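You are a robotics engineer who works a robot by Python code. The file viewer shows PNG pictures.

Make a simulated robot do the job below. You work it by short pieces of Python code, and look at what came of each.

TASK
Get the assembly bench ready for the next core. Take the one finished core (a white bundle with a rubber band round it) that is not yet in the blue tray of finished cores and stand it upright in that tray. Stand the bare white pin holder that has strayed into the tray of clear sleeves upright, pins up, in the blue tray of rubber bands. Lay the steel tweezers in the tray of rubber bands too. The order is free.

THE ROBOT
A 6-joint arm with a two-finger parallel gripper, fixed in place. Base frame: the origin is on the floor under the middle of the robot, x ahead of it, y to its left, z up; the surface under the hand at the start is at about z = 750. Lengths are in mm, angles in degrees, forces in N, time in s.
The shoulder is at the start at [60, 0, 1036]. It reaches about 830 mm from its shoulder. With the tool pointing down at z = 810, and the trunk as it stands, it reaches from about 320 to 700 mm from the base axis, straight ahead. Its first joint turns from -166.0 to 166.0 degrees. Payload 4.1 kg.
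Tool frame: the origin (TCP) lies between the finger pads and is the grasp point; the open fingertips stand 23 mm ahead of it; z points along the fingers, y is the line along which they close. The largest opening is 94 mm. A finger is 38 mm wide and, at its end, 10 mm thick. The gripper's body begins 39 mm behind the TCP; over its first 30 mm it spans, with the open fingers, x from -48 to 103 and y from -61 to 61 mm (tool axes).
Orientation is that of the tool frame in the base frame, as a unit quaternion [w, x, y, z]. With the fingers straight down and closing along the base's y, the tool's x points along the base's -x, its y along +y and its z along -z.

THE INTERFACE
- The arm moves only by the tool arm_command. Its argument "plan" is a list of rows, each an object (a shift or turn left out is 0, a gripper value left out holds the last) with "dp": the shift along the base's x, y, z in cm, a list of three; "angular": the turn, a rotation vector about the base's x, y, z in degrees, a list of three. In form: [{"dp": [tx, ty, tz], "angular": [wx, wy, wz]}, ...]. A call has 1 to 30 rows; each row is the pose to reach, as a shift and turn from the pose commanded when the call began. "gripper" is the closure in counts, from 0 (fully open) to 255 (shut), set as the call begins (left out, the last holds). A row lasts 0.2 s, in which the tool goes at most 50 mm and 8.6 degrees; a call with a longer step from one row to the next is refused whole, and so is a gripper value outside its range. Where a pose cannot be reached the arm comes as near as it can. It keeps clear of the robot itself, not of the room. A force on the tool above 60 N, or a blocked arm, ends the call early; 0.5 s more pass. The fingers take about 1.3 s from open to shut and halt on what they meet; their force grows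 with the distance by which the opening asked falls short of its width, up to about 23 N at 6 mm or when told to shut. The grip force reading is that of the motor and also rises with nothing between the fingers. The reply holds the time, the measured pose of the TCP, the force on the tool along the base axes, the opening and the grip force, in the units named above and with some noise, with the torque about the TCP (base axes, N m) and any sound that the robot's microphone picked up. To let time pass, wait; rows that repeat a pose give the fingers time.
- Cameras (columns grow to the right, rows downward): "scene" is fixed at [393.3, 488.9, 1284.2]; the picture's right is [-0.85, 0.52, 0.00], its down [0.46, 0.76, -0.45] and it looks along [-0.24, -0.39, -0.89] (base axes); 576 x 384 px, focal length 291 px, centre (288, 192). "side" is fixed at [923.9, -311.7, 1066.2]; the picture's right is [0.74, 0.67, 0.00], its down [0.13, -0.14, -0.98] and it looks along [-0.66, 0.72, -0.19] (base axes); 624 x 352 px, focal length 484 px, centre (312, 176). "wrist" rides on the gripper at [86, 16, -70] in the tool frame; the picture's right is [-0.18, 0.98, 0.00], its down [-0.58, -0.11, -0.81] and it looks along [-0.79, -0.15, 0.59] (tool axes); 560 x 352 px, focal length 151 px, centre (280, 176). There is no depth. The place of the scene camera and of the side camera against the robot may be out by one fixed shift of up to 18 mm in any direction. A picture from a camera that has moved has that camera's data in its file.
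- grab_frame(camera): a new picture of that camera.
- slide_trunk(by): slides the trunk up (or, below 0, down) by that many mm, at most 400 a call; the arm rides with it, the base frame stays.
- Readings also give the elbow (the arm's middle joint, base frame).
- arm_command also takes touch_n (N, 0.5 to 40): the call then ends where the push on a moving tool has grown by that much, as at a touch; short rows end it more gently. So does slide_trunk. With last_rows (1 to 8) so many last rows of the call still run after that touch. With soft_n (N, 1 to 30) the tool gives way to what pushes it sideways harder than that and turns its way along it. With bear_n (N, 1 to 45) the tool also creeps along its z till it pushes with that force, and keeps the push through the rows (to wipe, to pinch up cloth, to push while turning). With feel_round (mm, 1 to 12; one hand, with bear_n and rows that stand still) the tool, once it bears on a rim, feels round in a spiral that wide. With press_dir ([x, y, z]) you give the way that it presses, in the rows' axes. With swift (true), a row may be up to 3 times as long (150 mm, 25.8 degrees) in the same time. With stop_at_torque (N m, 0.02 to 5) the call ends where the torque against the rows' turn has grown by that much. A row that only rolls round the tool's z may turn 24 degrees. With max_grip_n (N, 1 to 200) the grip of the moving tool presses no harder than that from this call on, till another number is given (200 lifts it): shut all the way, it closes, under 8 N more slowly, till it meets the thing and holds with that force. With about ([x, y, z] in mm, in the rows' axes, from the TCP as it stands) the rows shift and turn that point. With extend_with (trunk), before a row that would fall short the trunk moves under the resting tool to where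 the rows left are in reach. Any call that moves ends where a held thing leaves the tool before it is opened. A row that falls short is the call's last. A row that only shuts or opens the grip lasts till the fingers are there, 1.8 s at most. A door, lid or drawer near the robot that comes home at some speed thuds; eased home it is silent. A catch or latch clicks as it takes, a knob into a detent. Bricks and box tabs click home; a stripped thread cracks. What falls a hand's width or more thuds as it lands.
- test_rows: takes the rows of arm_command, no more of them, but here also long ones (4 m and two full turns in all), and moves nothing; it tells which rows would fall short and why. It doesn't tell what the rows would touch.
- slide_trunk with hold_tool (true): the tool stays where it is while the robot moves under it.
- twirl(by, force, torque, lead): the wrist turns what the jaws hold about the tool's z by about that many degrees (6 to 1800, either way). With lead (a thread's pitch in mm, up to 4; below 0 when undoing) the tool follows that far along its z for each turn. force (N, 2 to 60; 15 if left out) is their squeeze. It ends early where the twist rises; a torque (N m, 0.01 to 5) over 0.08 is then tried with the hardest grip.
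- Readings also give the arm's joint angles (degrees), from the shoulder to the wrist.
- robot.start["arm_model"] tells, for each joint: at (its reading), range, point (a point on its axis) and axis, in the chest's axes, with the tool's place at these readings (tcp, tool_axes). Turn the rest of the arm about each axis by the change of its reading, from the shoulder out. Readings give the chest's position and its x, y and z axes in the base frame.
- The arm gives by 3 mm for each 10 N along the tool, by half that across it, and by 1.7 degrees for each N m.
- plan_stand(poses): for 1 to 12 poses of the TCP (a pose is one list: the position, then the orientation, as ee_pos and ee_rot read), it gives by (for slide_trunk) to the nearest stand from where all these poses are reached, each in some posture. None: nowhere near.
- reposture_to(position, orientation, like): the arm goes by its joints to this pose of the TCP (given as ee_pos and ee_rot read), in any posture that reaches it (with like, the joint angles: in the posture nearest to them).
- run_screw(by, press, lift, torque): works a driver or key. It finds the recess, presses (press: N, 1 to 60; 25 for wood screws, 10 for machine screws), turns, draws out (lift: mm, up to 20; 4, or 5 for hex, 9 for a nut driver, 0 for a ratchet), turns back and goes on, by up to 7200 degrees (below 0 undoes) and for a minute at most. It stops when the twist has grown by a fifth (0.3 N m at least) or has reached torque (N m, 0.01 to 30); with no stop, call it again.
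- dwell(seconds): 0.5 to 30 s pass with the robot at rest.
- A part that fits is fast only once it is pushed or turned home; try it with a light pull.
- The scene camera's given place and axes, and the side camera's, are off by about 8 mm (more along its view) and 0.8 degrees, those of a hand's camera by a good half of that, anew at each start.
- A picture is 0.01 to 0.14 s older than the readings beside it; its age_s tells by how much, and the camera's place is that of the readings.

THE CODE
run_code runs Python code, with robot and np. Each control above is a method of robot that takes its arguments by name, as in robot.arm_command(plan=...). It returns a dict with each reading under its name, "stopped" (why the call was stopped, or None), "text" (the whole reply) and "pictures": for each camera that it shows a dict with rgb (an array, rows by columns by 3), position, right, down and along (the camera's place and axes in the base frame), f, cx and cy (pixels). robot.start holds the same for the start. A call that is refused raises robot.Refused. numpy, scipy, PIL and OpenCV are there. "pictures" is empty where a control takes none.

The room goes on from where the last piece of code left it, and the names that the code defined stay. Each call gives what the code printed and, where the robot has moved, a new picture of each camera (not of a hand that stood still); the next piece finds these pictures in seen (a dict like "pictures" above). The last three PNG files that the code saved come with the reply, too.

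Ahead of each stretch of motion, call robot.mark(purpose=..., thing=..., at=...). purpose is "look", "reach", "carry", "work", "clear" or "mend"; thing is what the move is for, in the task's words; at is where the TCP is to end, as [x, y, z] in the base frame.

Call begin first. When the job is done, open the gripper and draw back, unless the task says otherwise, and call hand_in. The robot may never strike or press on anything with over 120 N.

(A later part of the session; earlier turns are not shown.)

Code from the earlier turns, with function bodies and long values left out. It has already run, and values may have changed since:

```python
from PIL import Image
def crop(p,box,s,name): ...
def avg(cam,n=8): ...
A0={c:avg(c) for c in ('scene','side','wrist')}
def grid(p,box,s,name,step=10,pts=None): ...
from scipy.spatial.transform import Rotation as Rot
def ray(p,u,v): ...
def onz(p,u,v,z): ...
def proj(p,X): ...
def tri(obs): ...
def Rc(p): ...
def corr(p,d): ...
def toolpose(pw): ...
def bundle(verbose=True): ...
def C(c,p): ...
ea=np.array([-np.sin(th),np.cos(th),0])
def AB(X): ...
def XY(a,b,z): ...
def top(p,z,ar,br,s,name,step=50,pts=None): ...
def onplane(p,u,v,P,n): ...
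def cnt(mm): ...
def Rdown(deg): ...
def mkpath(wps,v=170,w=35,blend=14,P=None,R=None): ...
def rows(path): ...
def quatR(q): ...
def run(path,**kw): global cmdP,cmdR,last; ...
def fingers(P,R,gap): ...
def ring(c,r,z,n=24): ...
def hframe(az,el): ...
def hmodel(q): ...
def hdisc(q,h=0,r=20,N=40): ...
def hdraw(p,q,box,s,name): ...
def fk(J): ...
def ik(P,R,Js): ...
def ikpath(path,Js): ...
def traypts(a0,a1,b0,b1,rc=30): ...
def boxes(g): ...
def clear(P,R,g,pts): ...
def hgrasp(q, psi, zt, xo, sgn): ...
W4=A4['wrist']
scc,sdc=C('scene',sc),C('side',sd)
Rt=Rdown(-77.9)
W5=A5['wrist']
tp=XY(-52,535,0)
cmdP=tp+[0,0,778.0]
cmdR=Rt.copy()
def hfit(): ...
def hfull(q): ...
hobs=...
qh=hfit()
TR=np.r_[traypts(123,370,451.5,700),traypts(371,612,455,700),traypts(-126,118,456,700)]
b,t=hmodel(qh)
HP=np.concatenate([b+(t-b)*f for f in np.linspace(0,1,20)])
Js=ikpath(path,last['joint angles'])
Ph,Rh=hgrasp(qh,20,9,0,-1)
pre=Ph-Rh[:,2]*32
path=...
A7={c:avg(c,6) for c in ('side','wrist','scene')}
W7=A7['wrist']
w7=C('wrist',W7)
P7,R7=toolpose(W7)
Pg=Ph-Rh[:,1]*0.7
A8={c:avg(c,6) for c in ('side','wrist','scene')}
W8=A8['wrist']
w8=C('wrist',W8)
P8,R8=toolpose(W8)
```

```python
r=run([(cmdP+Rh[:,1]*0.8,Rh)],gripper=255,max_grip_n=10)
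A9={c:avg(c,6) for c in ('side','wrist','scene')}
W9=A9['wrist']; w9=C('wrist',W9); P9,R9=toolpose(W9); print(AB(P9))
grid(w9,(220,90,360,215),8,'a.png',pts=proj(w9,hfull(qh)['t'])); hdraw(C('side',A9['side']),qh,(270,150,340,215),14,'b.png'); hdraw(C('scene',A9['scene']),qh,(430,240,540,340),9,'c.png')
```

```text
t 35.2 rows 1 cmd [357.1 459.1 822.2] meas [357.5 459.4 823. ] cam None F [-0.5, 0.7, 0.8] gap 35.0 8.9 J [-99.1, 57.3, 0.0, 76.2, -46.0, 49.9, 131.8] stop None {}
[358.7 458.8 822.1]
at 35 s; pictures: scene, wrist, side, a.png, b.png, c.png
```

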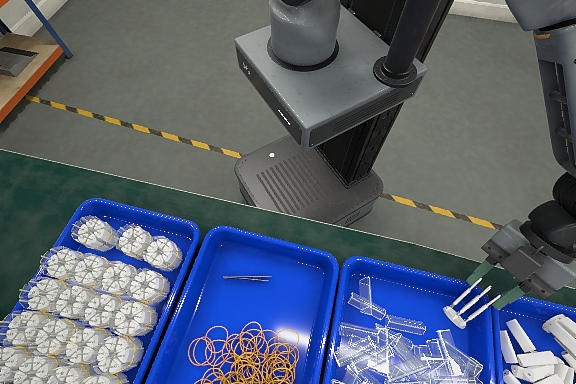

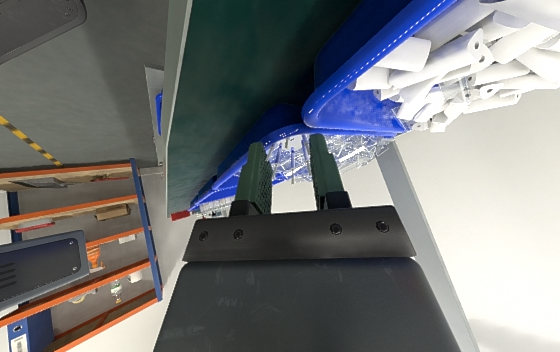

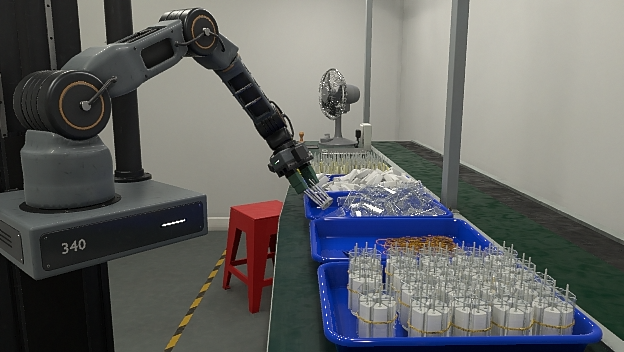

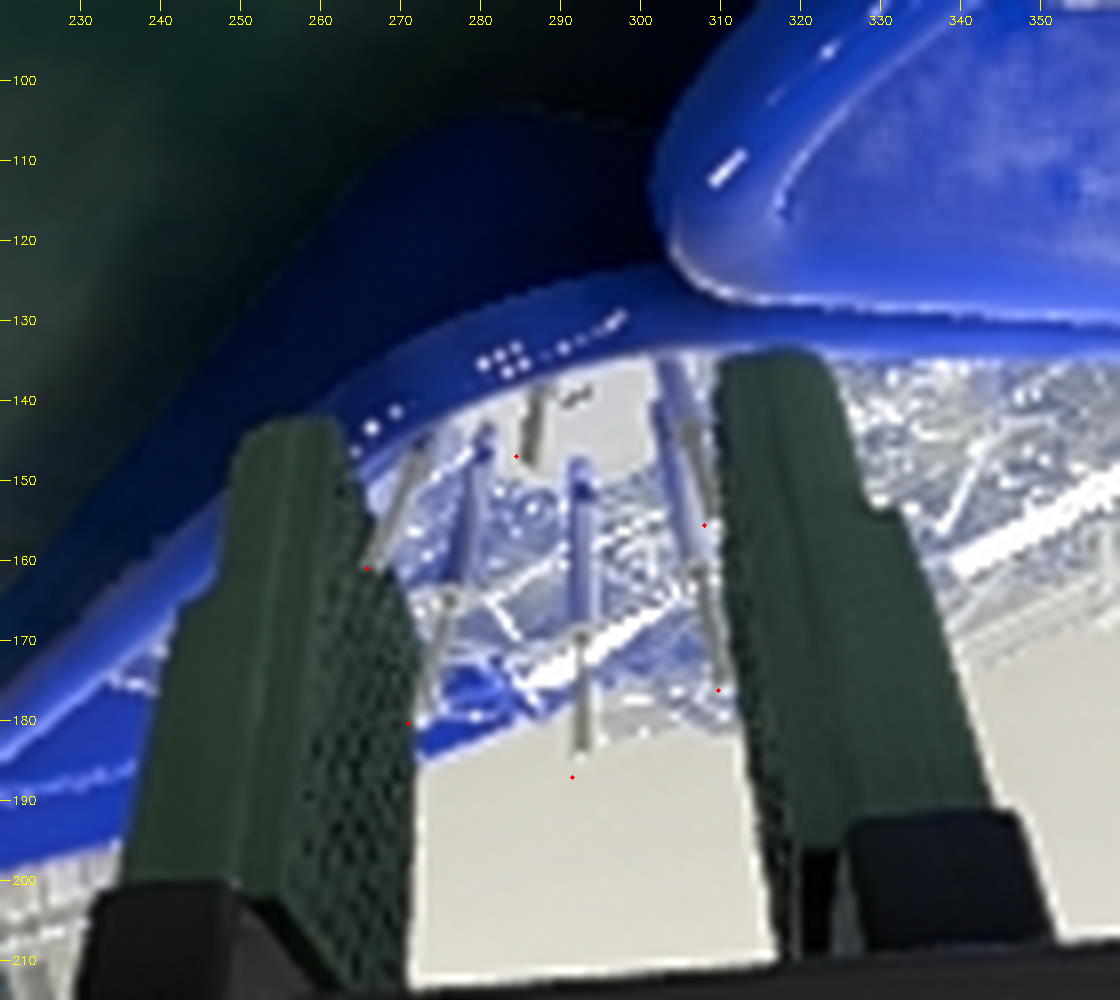

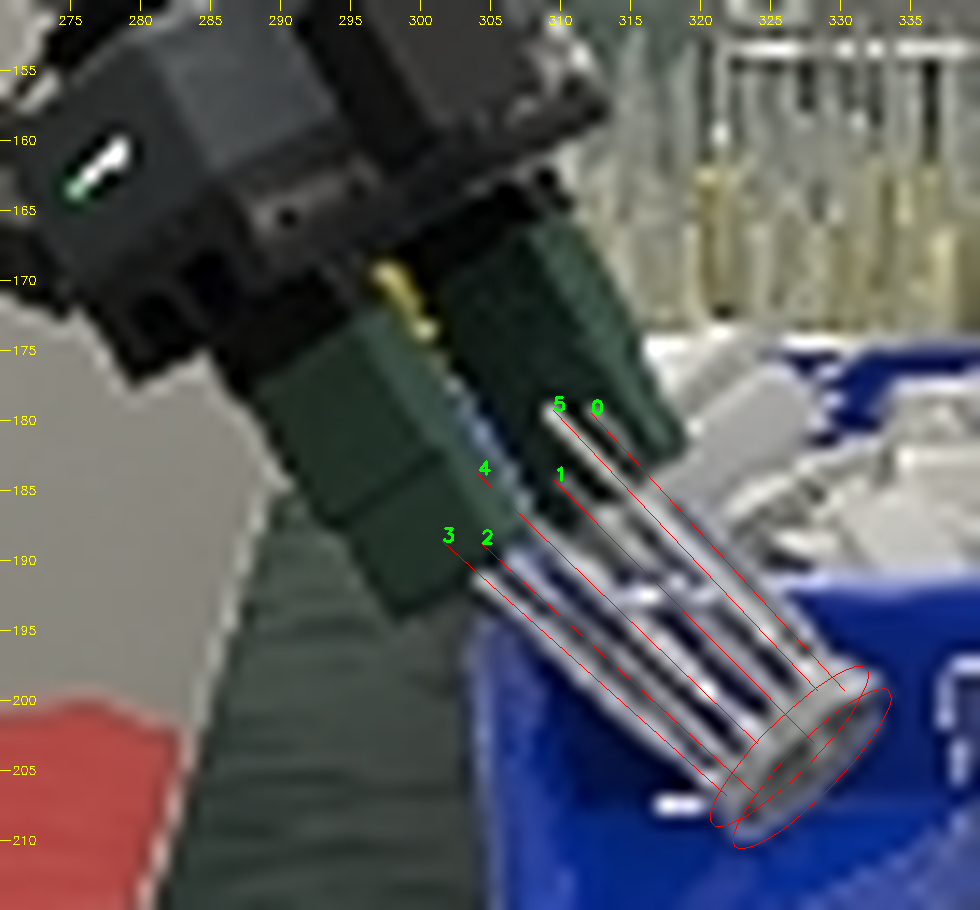

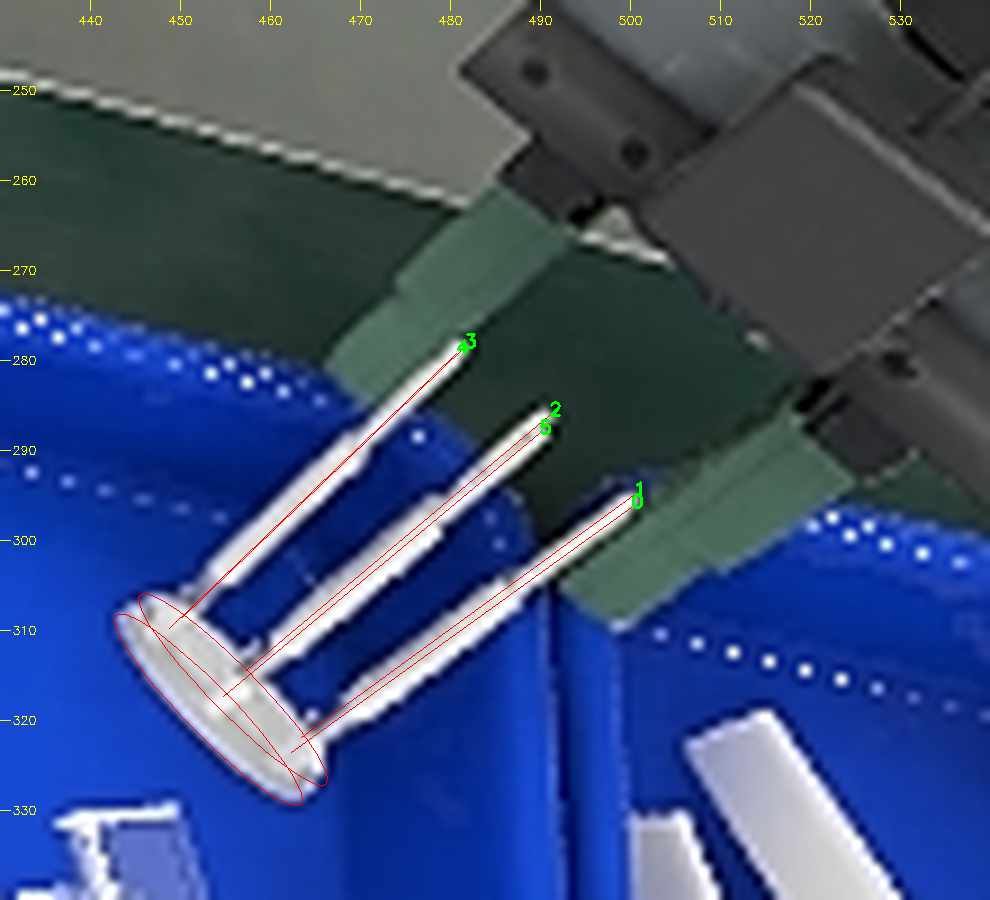

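```python
u0=hframe(qh[3],qh[4])[0]; Bt=R9.T@(qh[:3]-P9); ut=R9.T@u0
Mt={k:(v-P9)@R9 for k,v in hfull(qh).items()}; Dt=[(hdisc(qh,h,19)-P9)@R9 for h in(0,4)]
def upright(R,ut):
    u=R@ut; a=np.cross(u,[0,0,1]); return Rot.from_rotvec(a/np.linalg.norm(a)*np.arccos(u[2])).as_matrix()@R
Ru=upright(Rh,ut); hp=XY(52,542,0)
Pu=lambda z:hp+[0,0,z]-Ru@Bt
print(Bt,ut,AB(Pu(753)))
path=mkpath([(cmdP+[0,0,62],Rh),(XY(300,470,912),None),(Pu(828)+ea*12,Ru),(Pu(808),Ru),(Pu(766),Ru)],v=140,w=28,blend=10)
Js=ikpath(path,last['joint angles']); ok=True
for i,((p,R),J) in enumerate(zip(path,Js)):
    Q=p+Dt[0]@R.T; d=np.sqrt(((Q[:,None]-TR[None,::3])**2).sum(2)).min()
    print(AB(p),AB(p+R@Bt),round(Q[:,2].min()),round(d),round(clear(p,R,35,TR)),J)
print(robot.test_rows(plan=rows(path))['text'])
```

```text
[-28.4  -0.8  84. ] [ 0.3 -0.  -0.9] [ 51.2 544.1 841.7]
[357.1 459.1 831.4] [317.5 516.6 776.6] 761 19 10 [-99.   56.    0.   77.  -46.   50.1 131.3]
[357.1 459.1 849.7] [317.5 516.6 795. ] 780 24 26 [-99.   53.8   0.   77.5 -45.   51.2 129.8]
[355.8 459.3 876.4] [316.3 516.9 821.6] 806 35 51 [-98.9  50.7   0.   78.2 -43.7  52.9 127.6]
[338.9 462.6 893. ] [301.2 517.2 834.1] 820 52 68 [-96.6  46.5   0.   81.7 -39.6  51.  123. ]
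[314.5 467.2 904.8] [279.8 517.7 840.7] 827 57 80 [-93.1  42.3   0.   85.7 -33.9  48.1 116.6]
[289.4 473.4 911.9] [257.7 519.4 843. ] 831 60 88 [-89.3  39.2   0.   88.8 -27.5  45.9 109. ]
[263.2 481.5 912.7] [234.7 522.7 839.5] 828 60 89 [-85.   37.4   0.   90.9 -20.6  44.2 100.5]
[237.  489.7 913.2] [212.  525.8 836.1] 826 61 92 [-80.5  36.2   0.   92.1 -13.2  43.7  91.3]
[210.7 497.9 913.8] [189.3 528.6 833.3] 825 59 94 [-76.   35.7   0.   92.5  -5.9  44.6  82. ]
[184.5 506.1 914.3] [166.9 531.3 831.1] 824 44 98 [-71.4  35.8   0.   92.    0.6  46.9  73.3]
[158.2 514.4 914.8] [144.5 533.8 829.3] 824 35 96 [-66.9  36.5   0.   90.7   6.1  50.4  65.5]
[132.  522.6 915.3] [122.2 536.2 828.2] 824 32 96 [-62.5  37.8   0.   88.6  10.5  54.9  59. ]
[105.8 530.8 915.8] [100.  538.4 827.6] 825 33 97 [-58.3  39.7   0.   85.6  13.8  60.1  53.7]
[ 79.6 538.9 916.2] [ 77.9 540.6 827.5] 827 37 99 [-54.3  42.2   0.   81.7  16.2  65.9  49.4]
[ 58.4 543.9 907.1] [ 59.3 541.8 818.4] 818 41 96 [-51.4  44.8   0.   79.3  17.3  68.9  46.4]
[ 51.3 544.1 882.1] [ 52.2 542.  793.5] 793 37 77 [-50.6  47.1   0.   79.8  17.4  66.3  44.9]
[ 51.2 544.1 863.9] [ 52.  542.  775.2] 775 32 60 [-50.6  49.1   0.   79.8  17.7  64.5  44.2]
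[ 51.2 544.1 854.7] [ 52. 542. 766.] 766 30 52 [-50.6  50.    0.   79.8  17.9  63.6  43.9]
every row is in reach
at 35 s; pictures: scene, wrist, side
```

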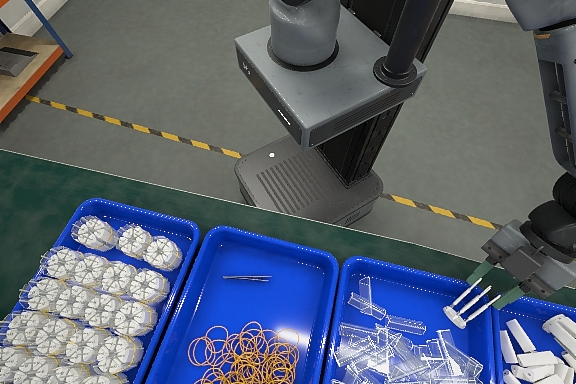

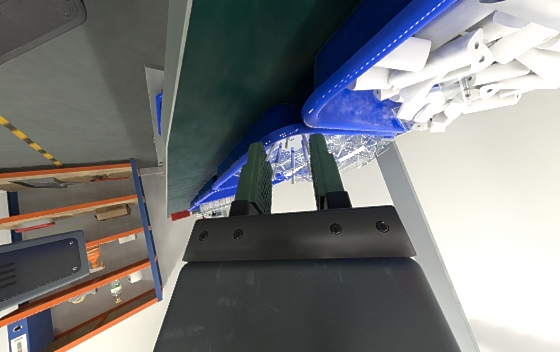

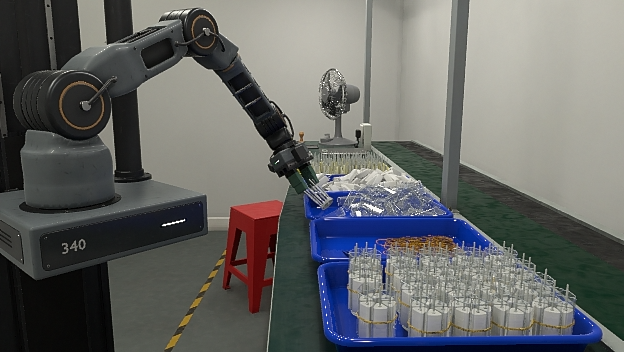

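```python
robot.mark(purpose='carry',thing='bare white pin holder',at=[float(x) for x in Pu(753)])
r=run(path)
A10={c:avg(c,6) for c in ('side','wrist','scene')}
W10=A10['wrist']; w10=C('wrist',W10); P10,R10=toolpose(W10); print(AB(P10),np.array2string(R10@ut,precision=3))
pts=P10+np.r_[Mt['t'],Mt['s'],Mt['b'],Mt['c'],Dt[0]]@R10.T
grid(w10,(240,105,340,200),11,'a.png',step=5,pts=proj(w10,pts)); grid(A10['side'],(325,185,385,250),16,'b.png',step=5,pts=proj(sdc,pts))
```

```text
t 39.3 rows 18 cmd [ 51.2 544.1 854.7] meas [ 51.7 544.5 854.7] cam None F [0.6, -1.1, 0.3] gap 34.8 9.3 J [-50.7, 50.0, 0.0, 79.9, 17.9, 63.4, 44.0] stop None {}
[ 51.7 543.4 854.2] [-0.001 -0.002  1.   ]
at 39 s; pictures: scene, wrist, side, a.png, b.png
```

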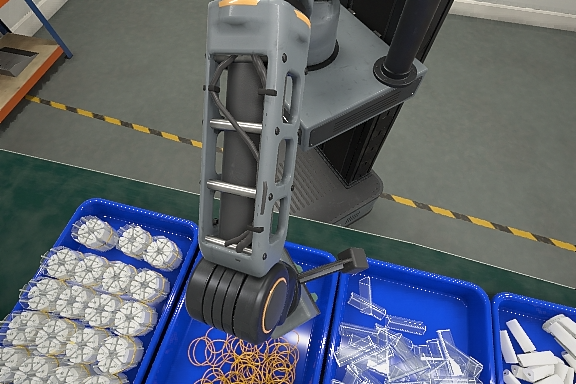

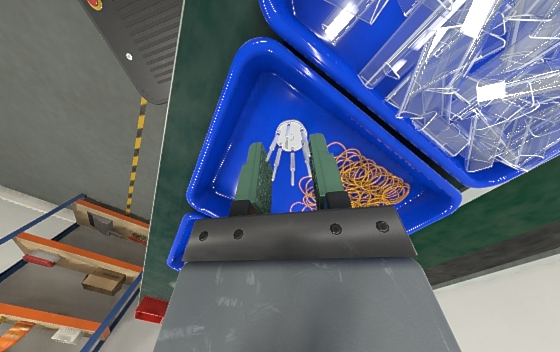

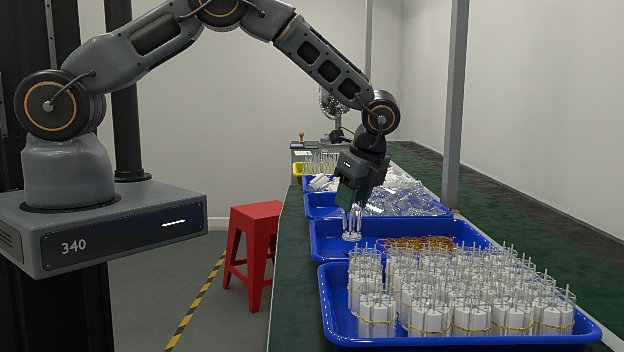

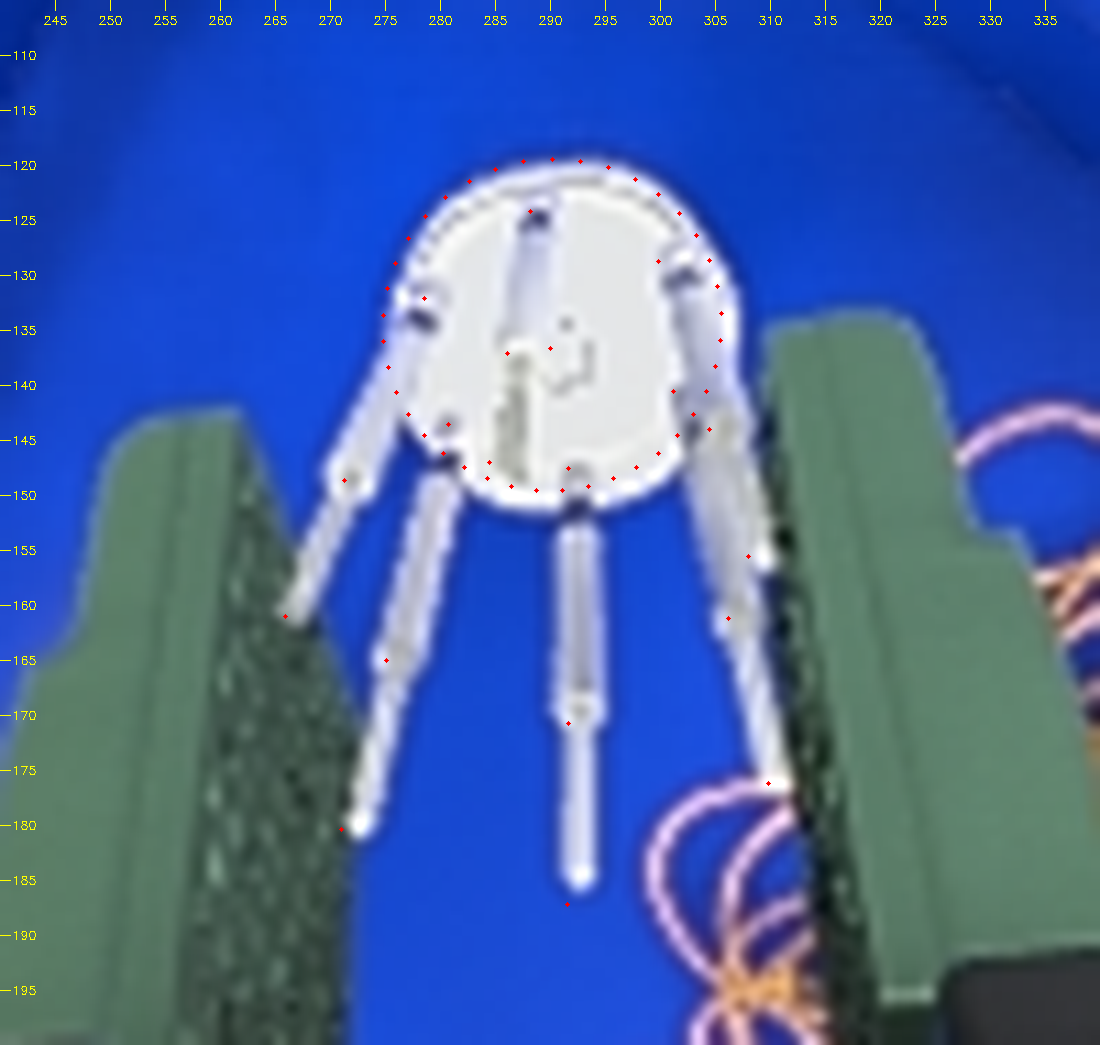

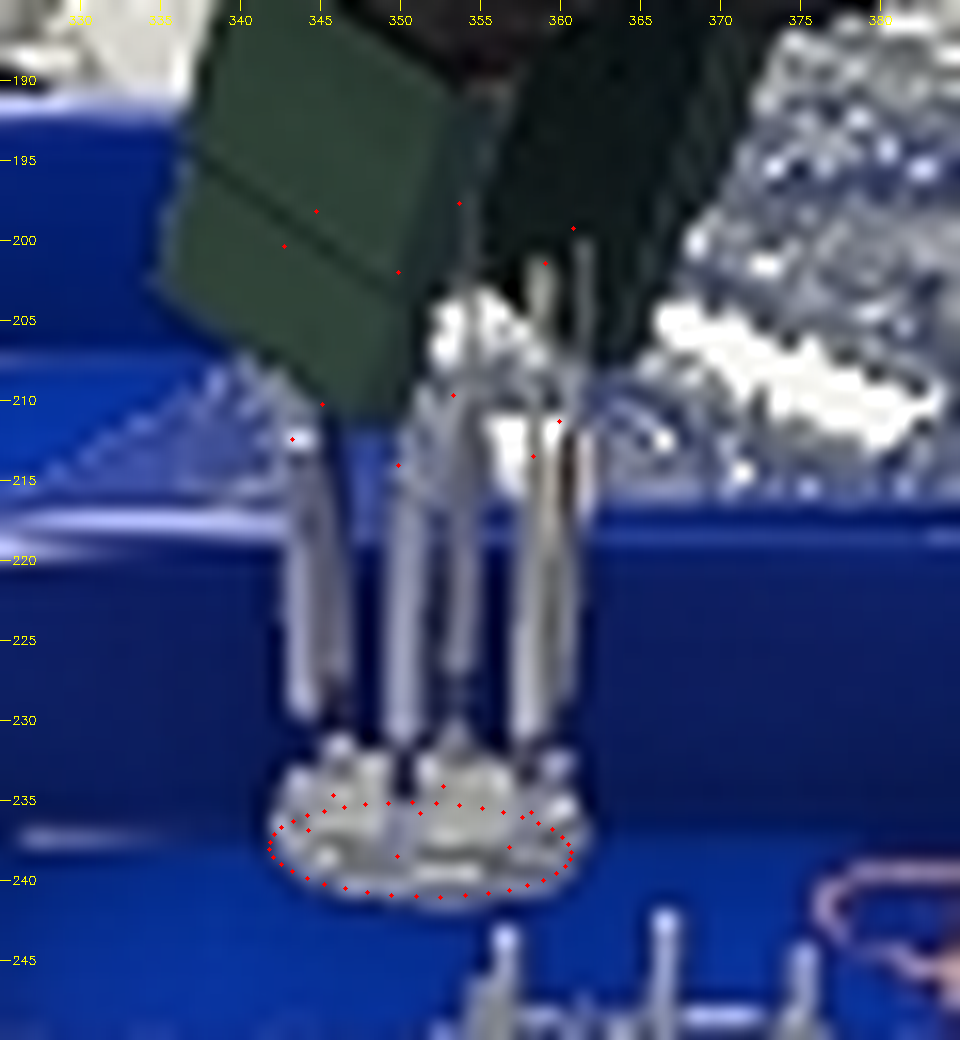

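```python
r=run([(Pu(z),Ru) for z in(762,758,756,754.5,753.3,752.2,751.1,750,749)],touch_n=2)
A11={c:avg(c,6) for c in ('side','wrist')}
W11=A11['wrist']; w11=C('wrist',W11); P11,R11=toolpose(W11); print(AB(P11),AB(P11+R11@Bt))
pts=P11+np.r_[Mt['t'],Mt['s'],Mt['b'],Mt['c'],Dt[0]]@R11.T
grid(w11,(240,105,340,200),9,'a.png',step=5,pts=proj(w11,pts)); grid(A11['side'],(325,190,385,255),14,'b.png',step=5,pts=proj(sdc,pts))
```

```text
time: 41.1
ee_pos: [345.3, 424.5, 842.0]
ee_rot: [-0.174, 0.029, 0.984, 0.004]
force: [0.7, -0.5, -0.2]
wrist_torque: [-0.01, 0.03, -0.02]
finger_gap: 34.8
grip_force: 9.3
joint angles: [-50.7, 51.4, 0.0, 79.6, 18.1, 62.3, 43.6]
elbow: [229.7, 204.2, 1201.7]
joints allow a turn about the tool's z of: [120.0, -210.0]
trunk travel left (down, up): [-466.0, 124.0]
chest position: [-0.2, 0.5, 1036.1]
chest axes: [[1.0, 0.0, 0.0], [0.0, 1.0, -0.0001], [0.0, 0.0001, 1.0]]
stopped in row 7: the force on the tool changed by as much as was asked; the commanded pose now lies on the row's line, as far along as the tool got
t 41.1 rows 9 cmd [ 51.3 544.8 842. ] meas [ 51.3 544.8 842. ] cam None F [0.7, -0.5, -0.2] gap 34.8 9.3 J [-50.7, 51.4, 0.0, 79.6, 18.1, 62.3, 43.6] stop stopped in row 7: the force on the tool changed by as much as was asked; the commanded pose now lies on the row's line, as far along as the tool got {}
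[ 52.7 545.  842.9] [ 53.4 543.1 754.2]
at 41 s; pictures: scene, wrist, side, a.png, b.png
```

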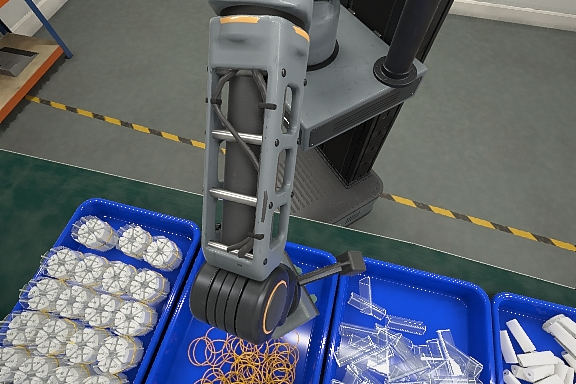

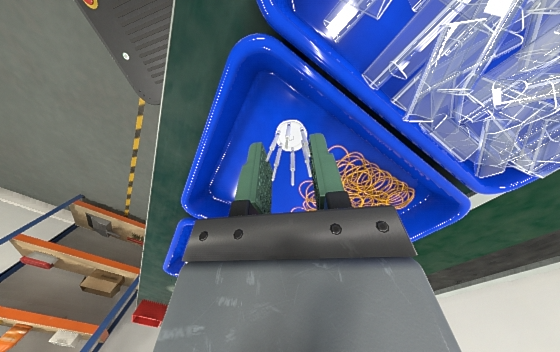

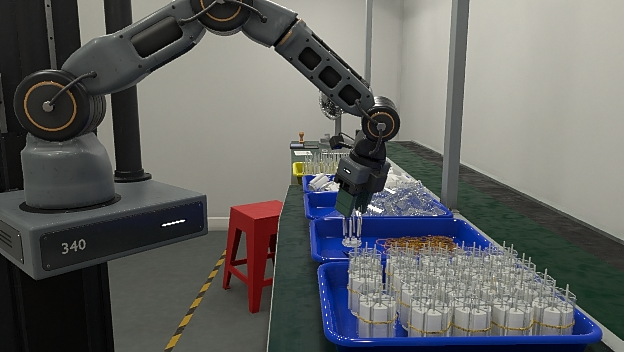

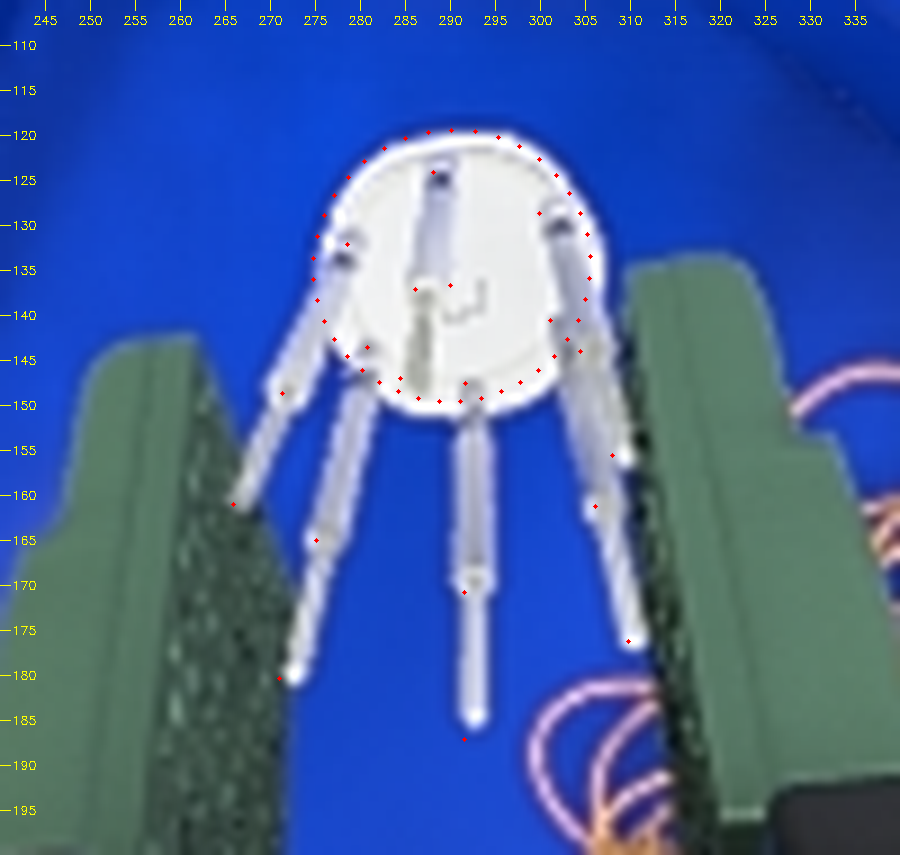

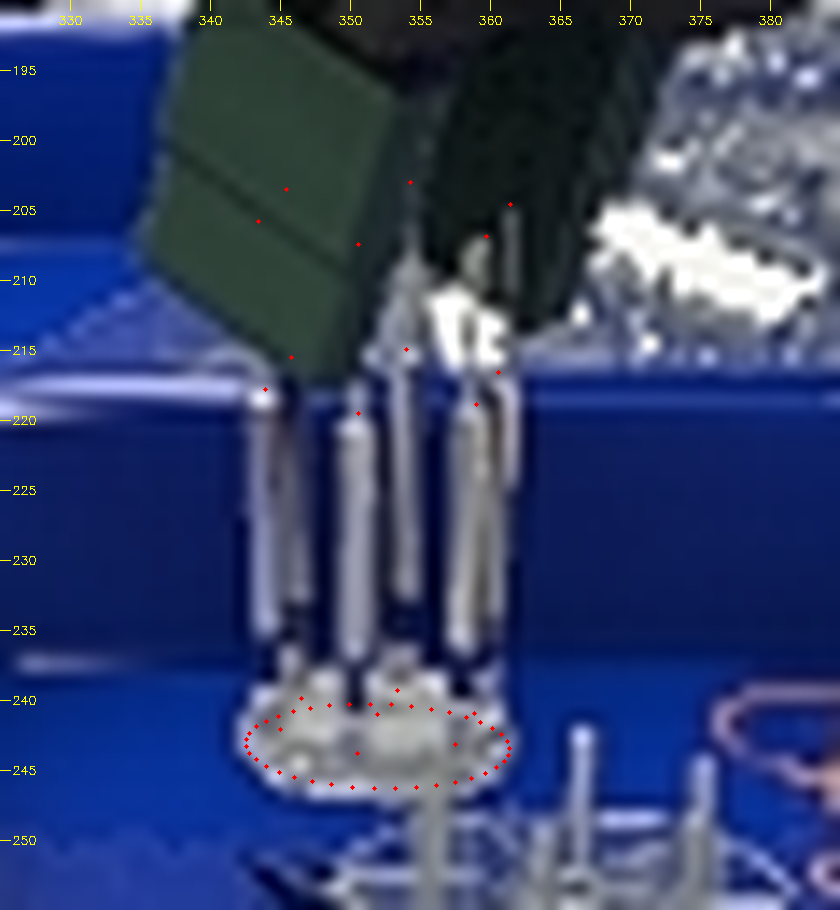

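```python
cmdP=Pu(753.5); cmdR=Ru.copy()
endP=XY(30,450,965); Re=upright(Ru,np.array([0,0,-1.]))
robot.mark(purpose='clear',thing='bare white pin holder',at=[float(x) for x in endP])
r=run([(cmdP,cmdR)],gripper=cnt(56))
r=run(mkpath([(cmdP+[0,0,55],Ru),(endP,Re)],v=150,blend=10),gripper=0)
A12={c:avg(c,6) for c in ('side','wrist','scene')}
grid(A12['scene'],(30,190,400,384),4,'a.png',step=20); grid(A12['side'],(290,170,480,352),6,'b.png',step=20)
d=np.abs(A12['scene']['rgb'].astype(int)-A0['scene']['rgb']).clip(0,60)*4
Image.fromarray(d.astype(np.uint8)).resize((1152,768)).save('c.png')
```

```text
t 42.1 rows 1 cmd [ 51.2 544.1 842.2] meas [ 51.4 544.9 841.8] cam None F [-0.3, 0.5, 0.7] gap 55.8 0.0 J [-50.7, 51.5, 0.0, 79.5, 18.1, 62.3, 43.6] stop None {}
t 44.1 rows 8 cmd [ 30. 450. 965.] meas [ 31.3 450.2 964.4] cam None F [-0.3, -0.3, -0.5] gap 93.9 0.0 J [-55.7, 17.5, 0.0, 111.1, -0.1, 51.5, 58.8] stop None {}
at 44 s; pictures: scene, wrist, side, a.png, b.png, c.png
```

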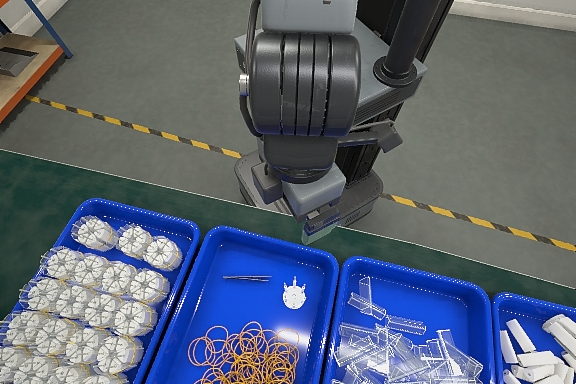

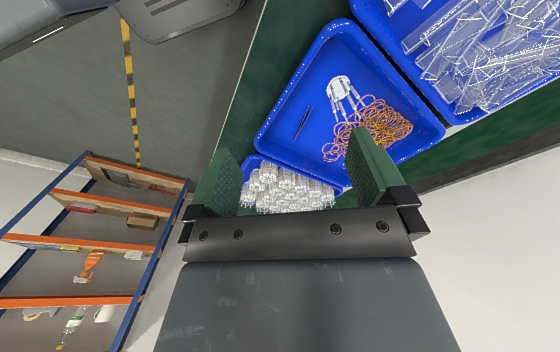

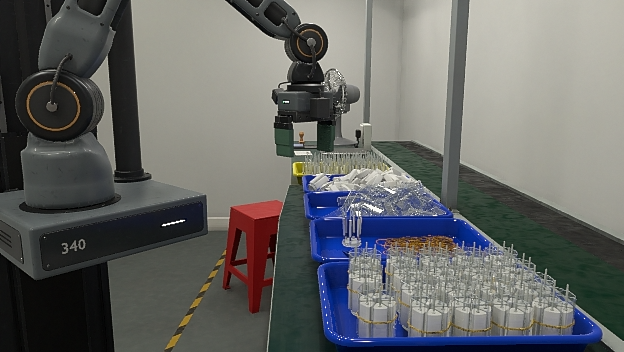

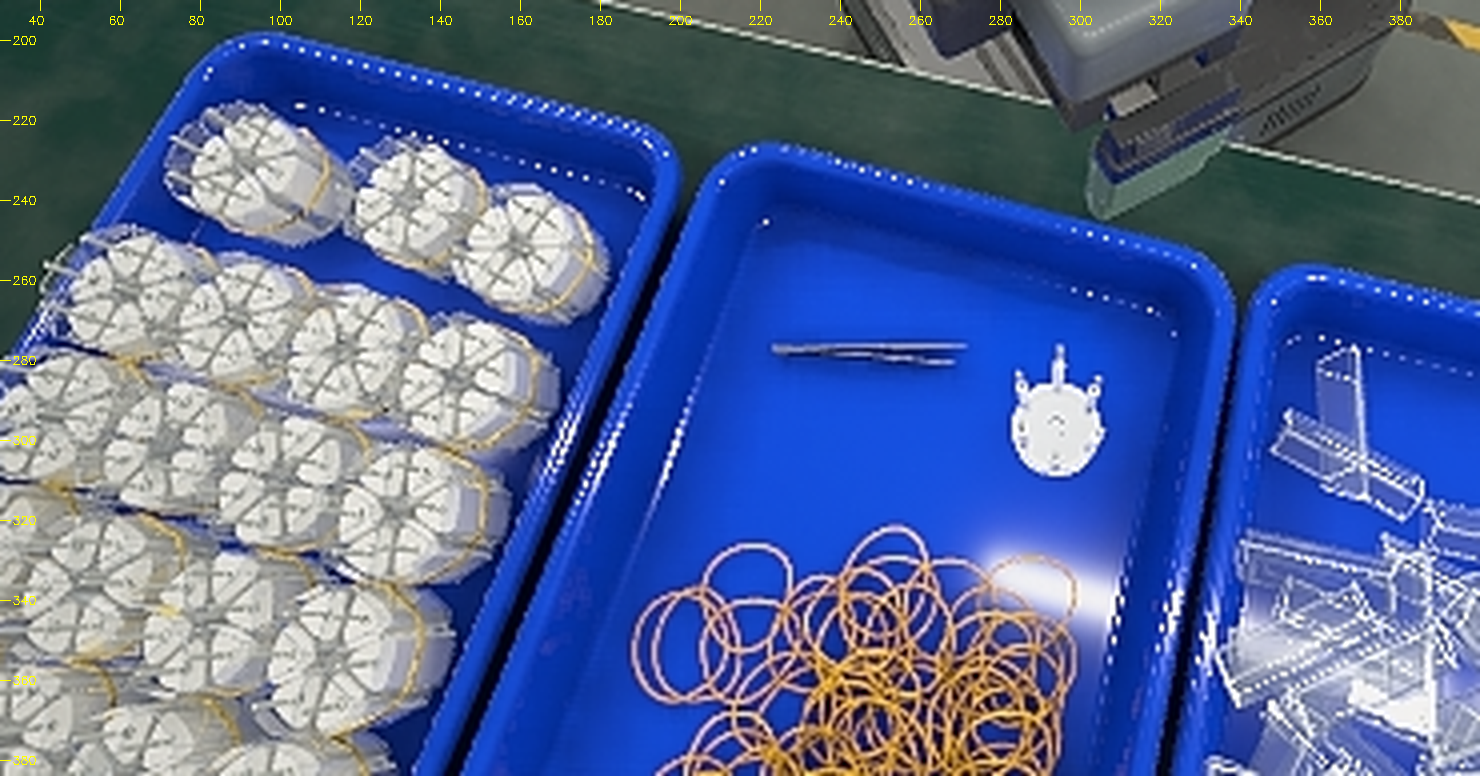

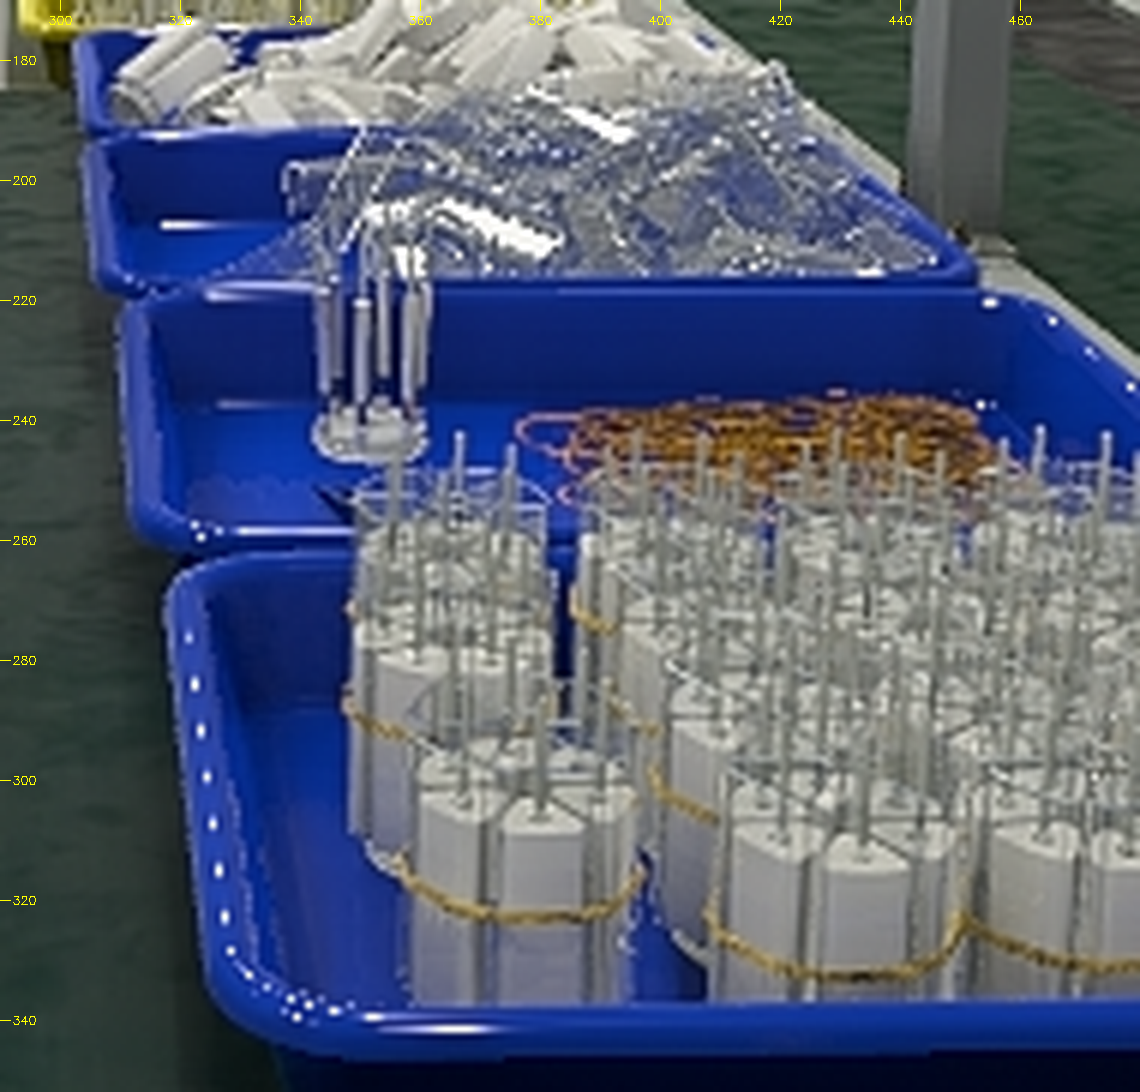

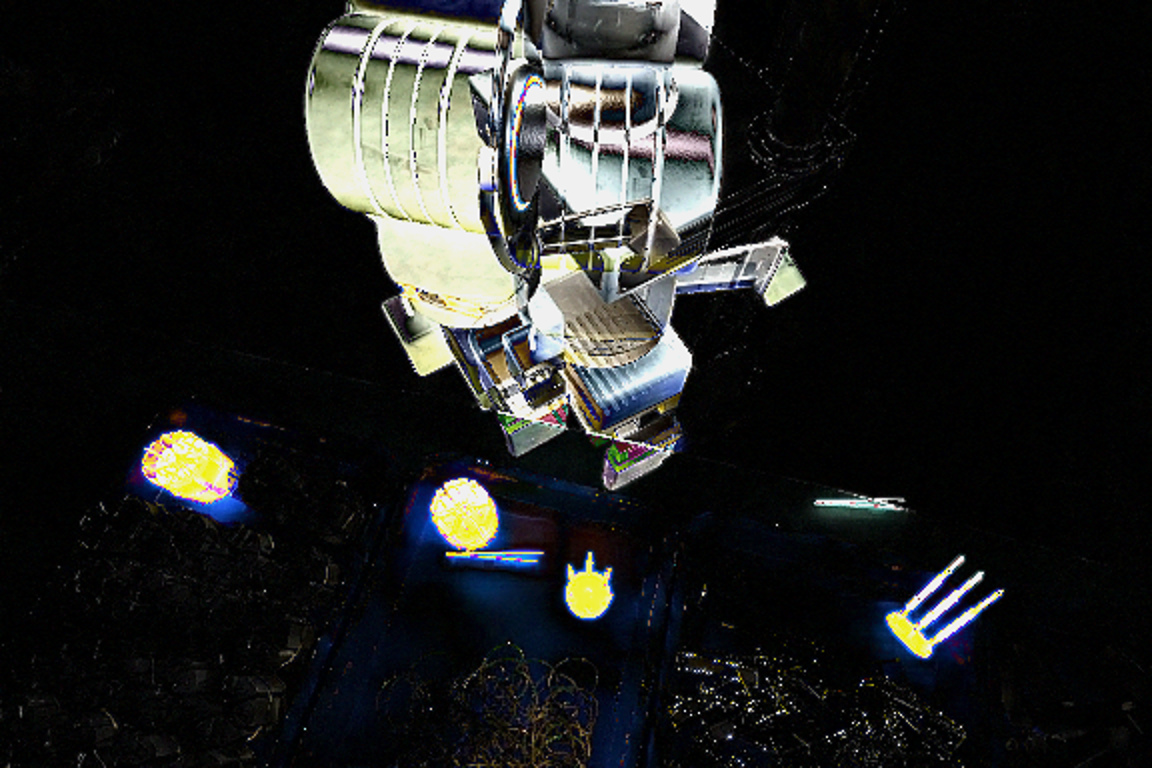

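Request:
hand_in()

```text
Handed in.
```

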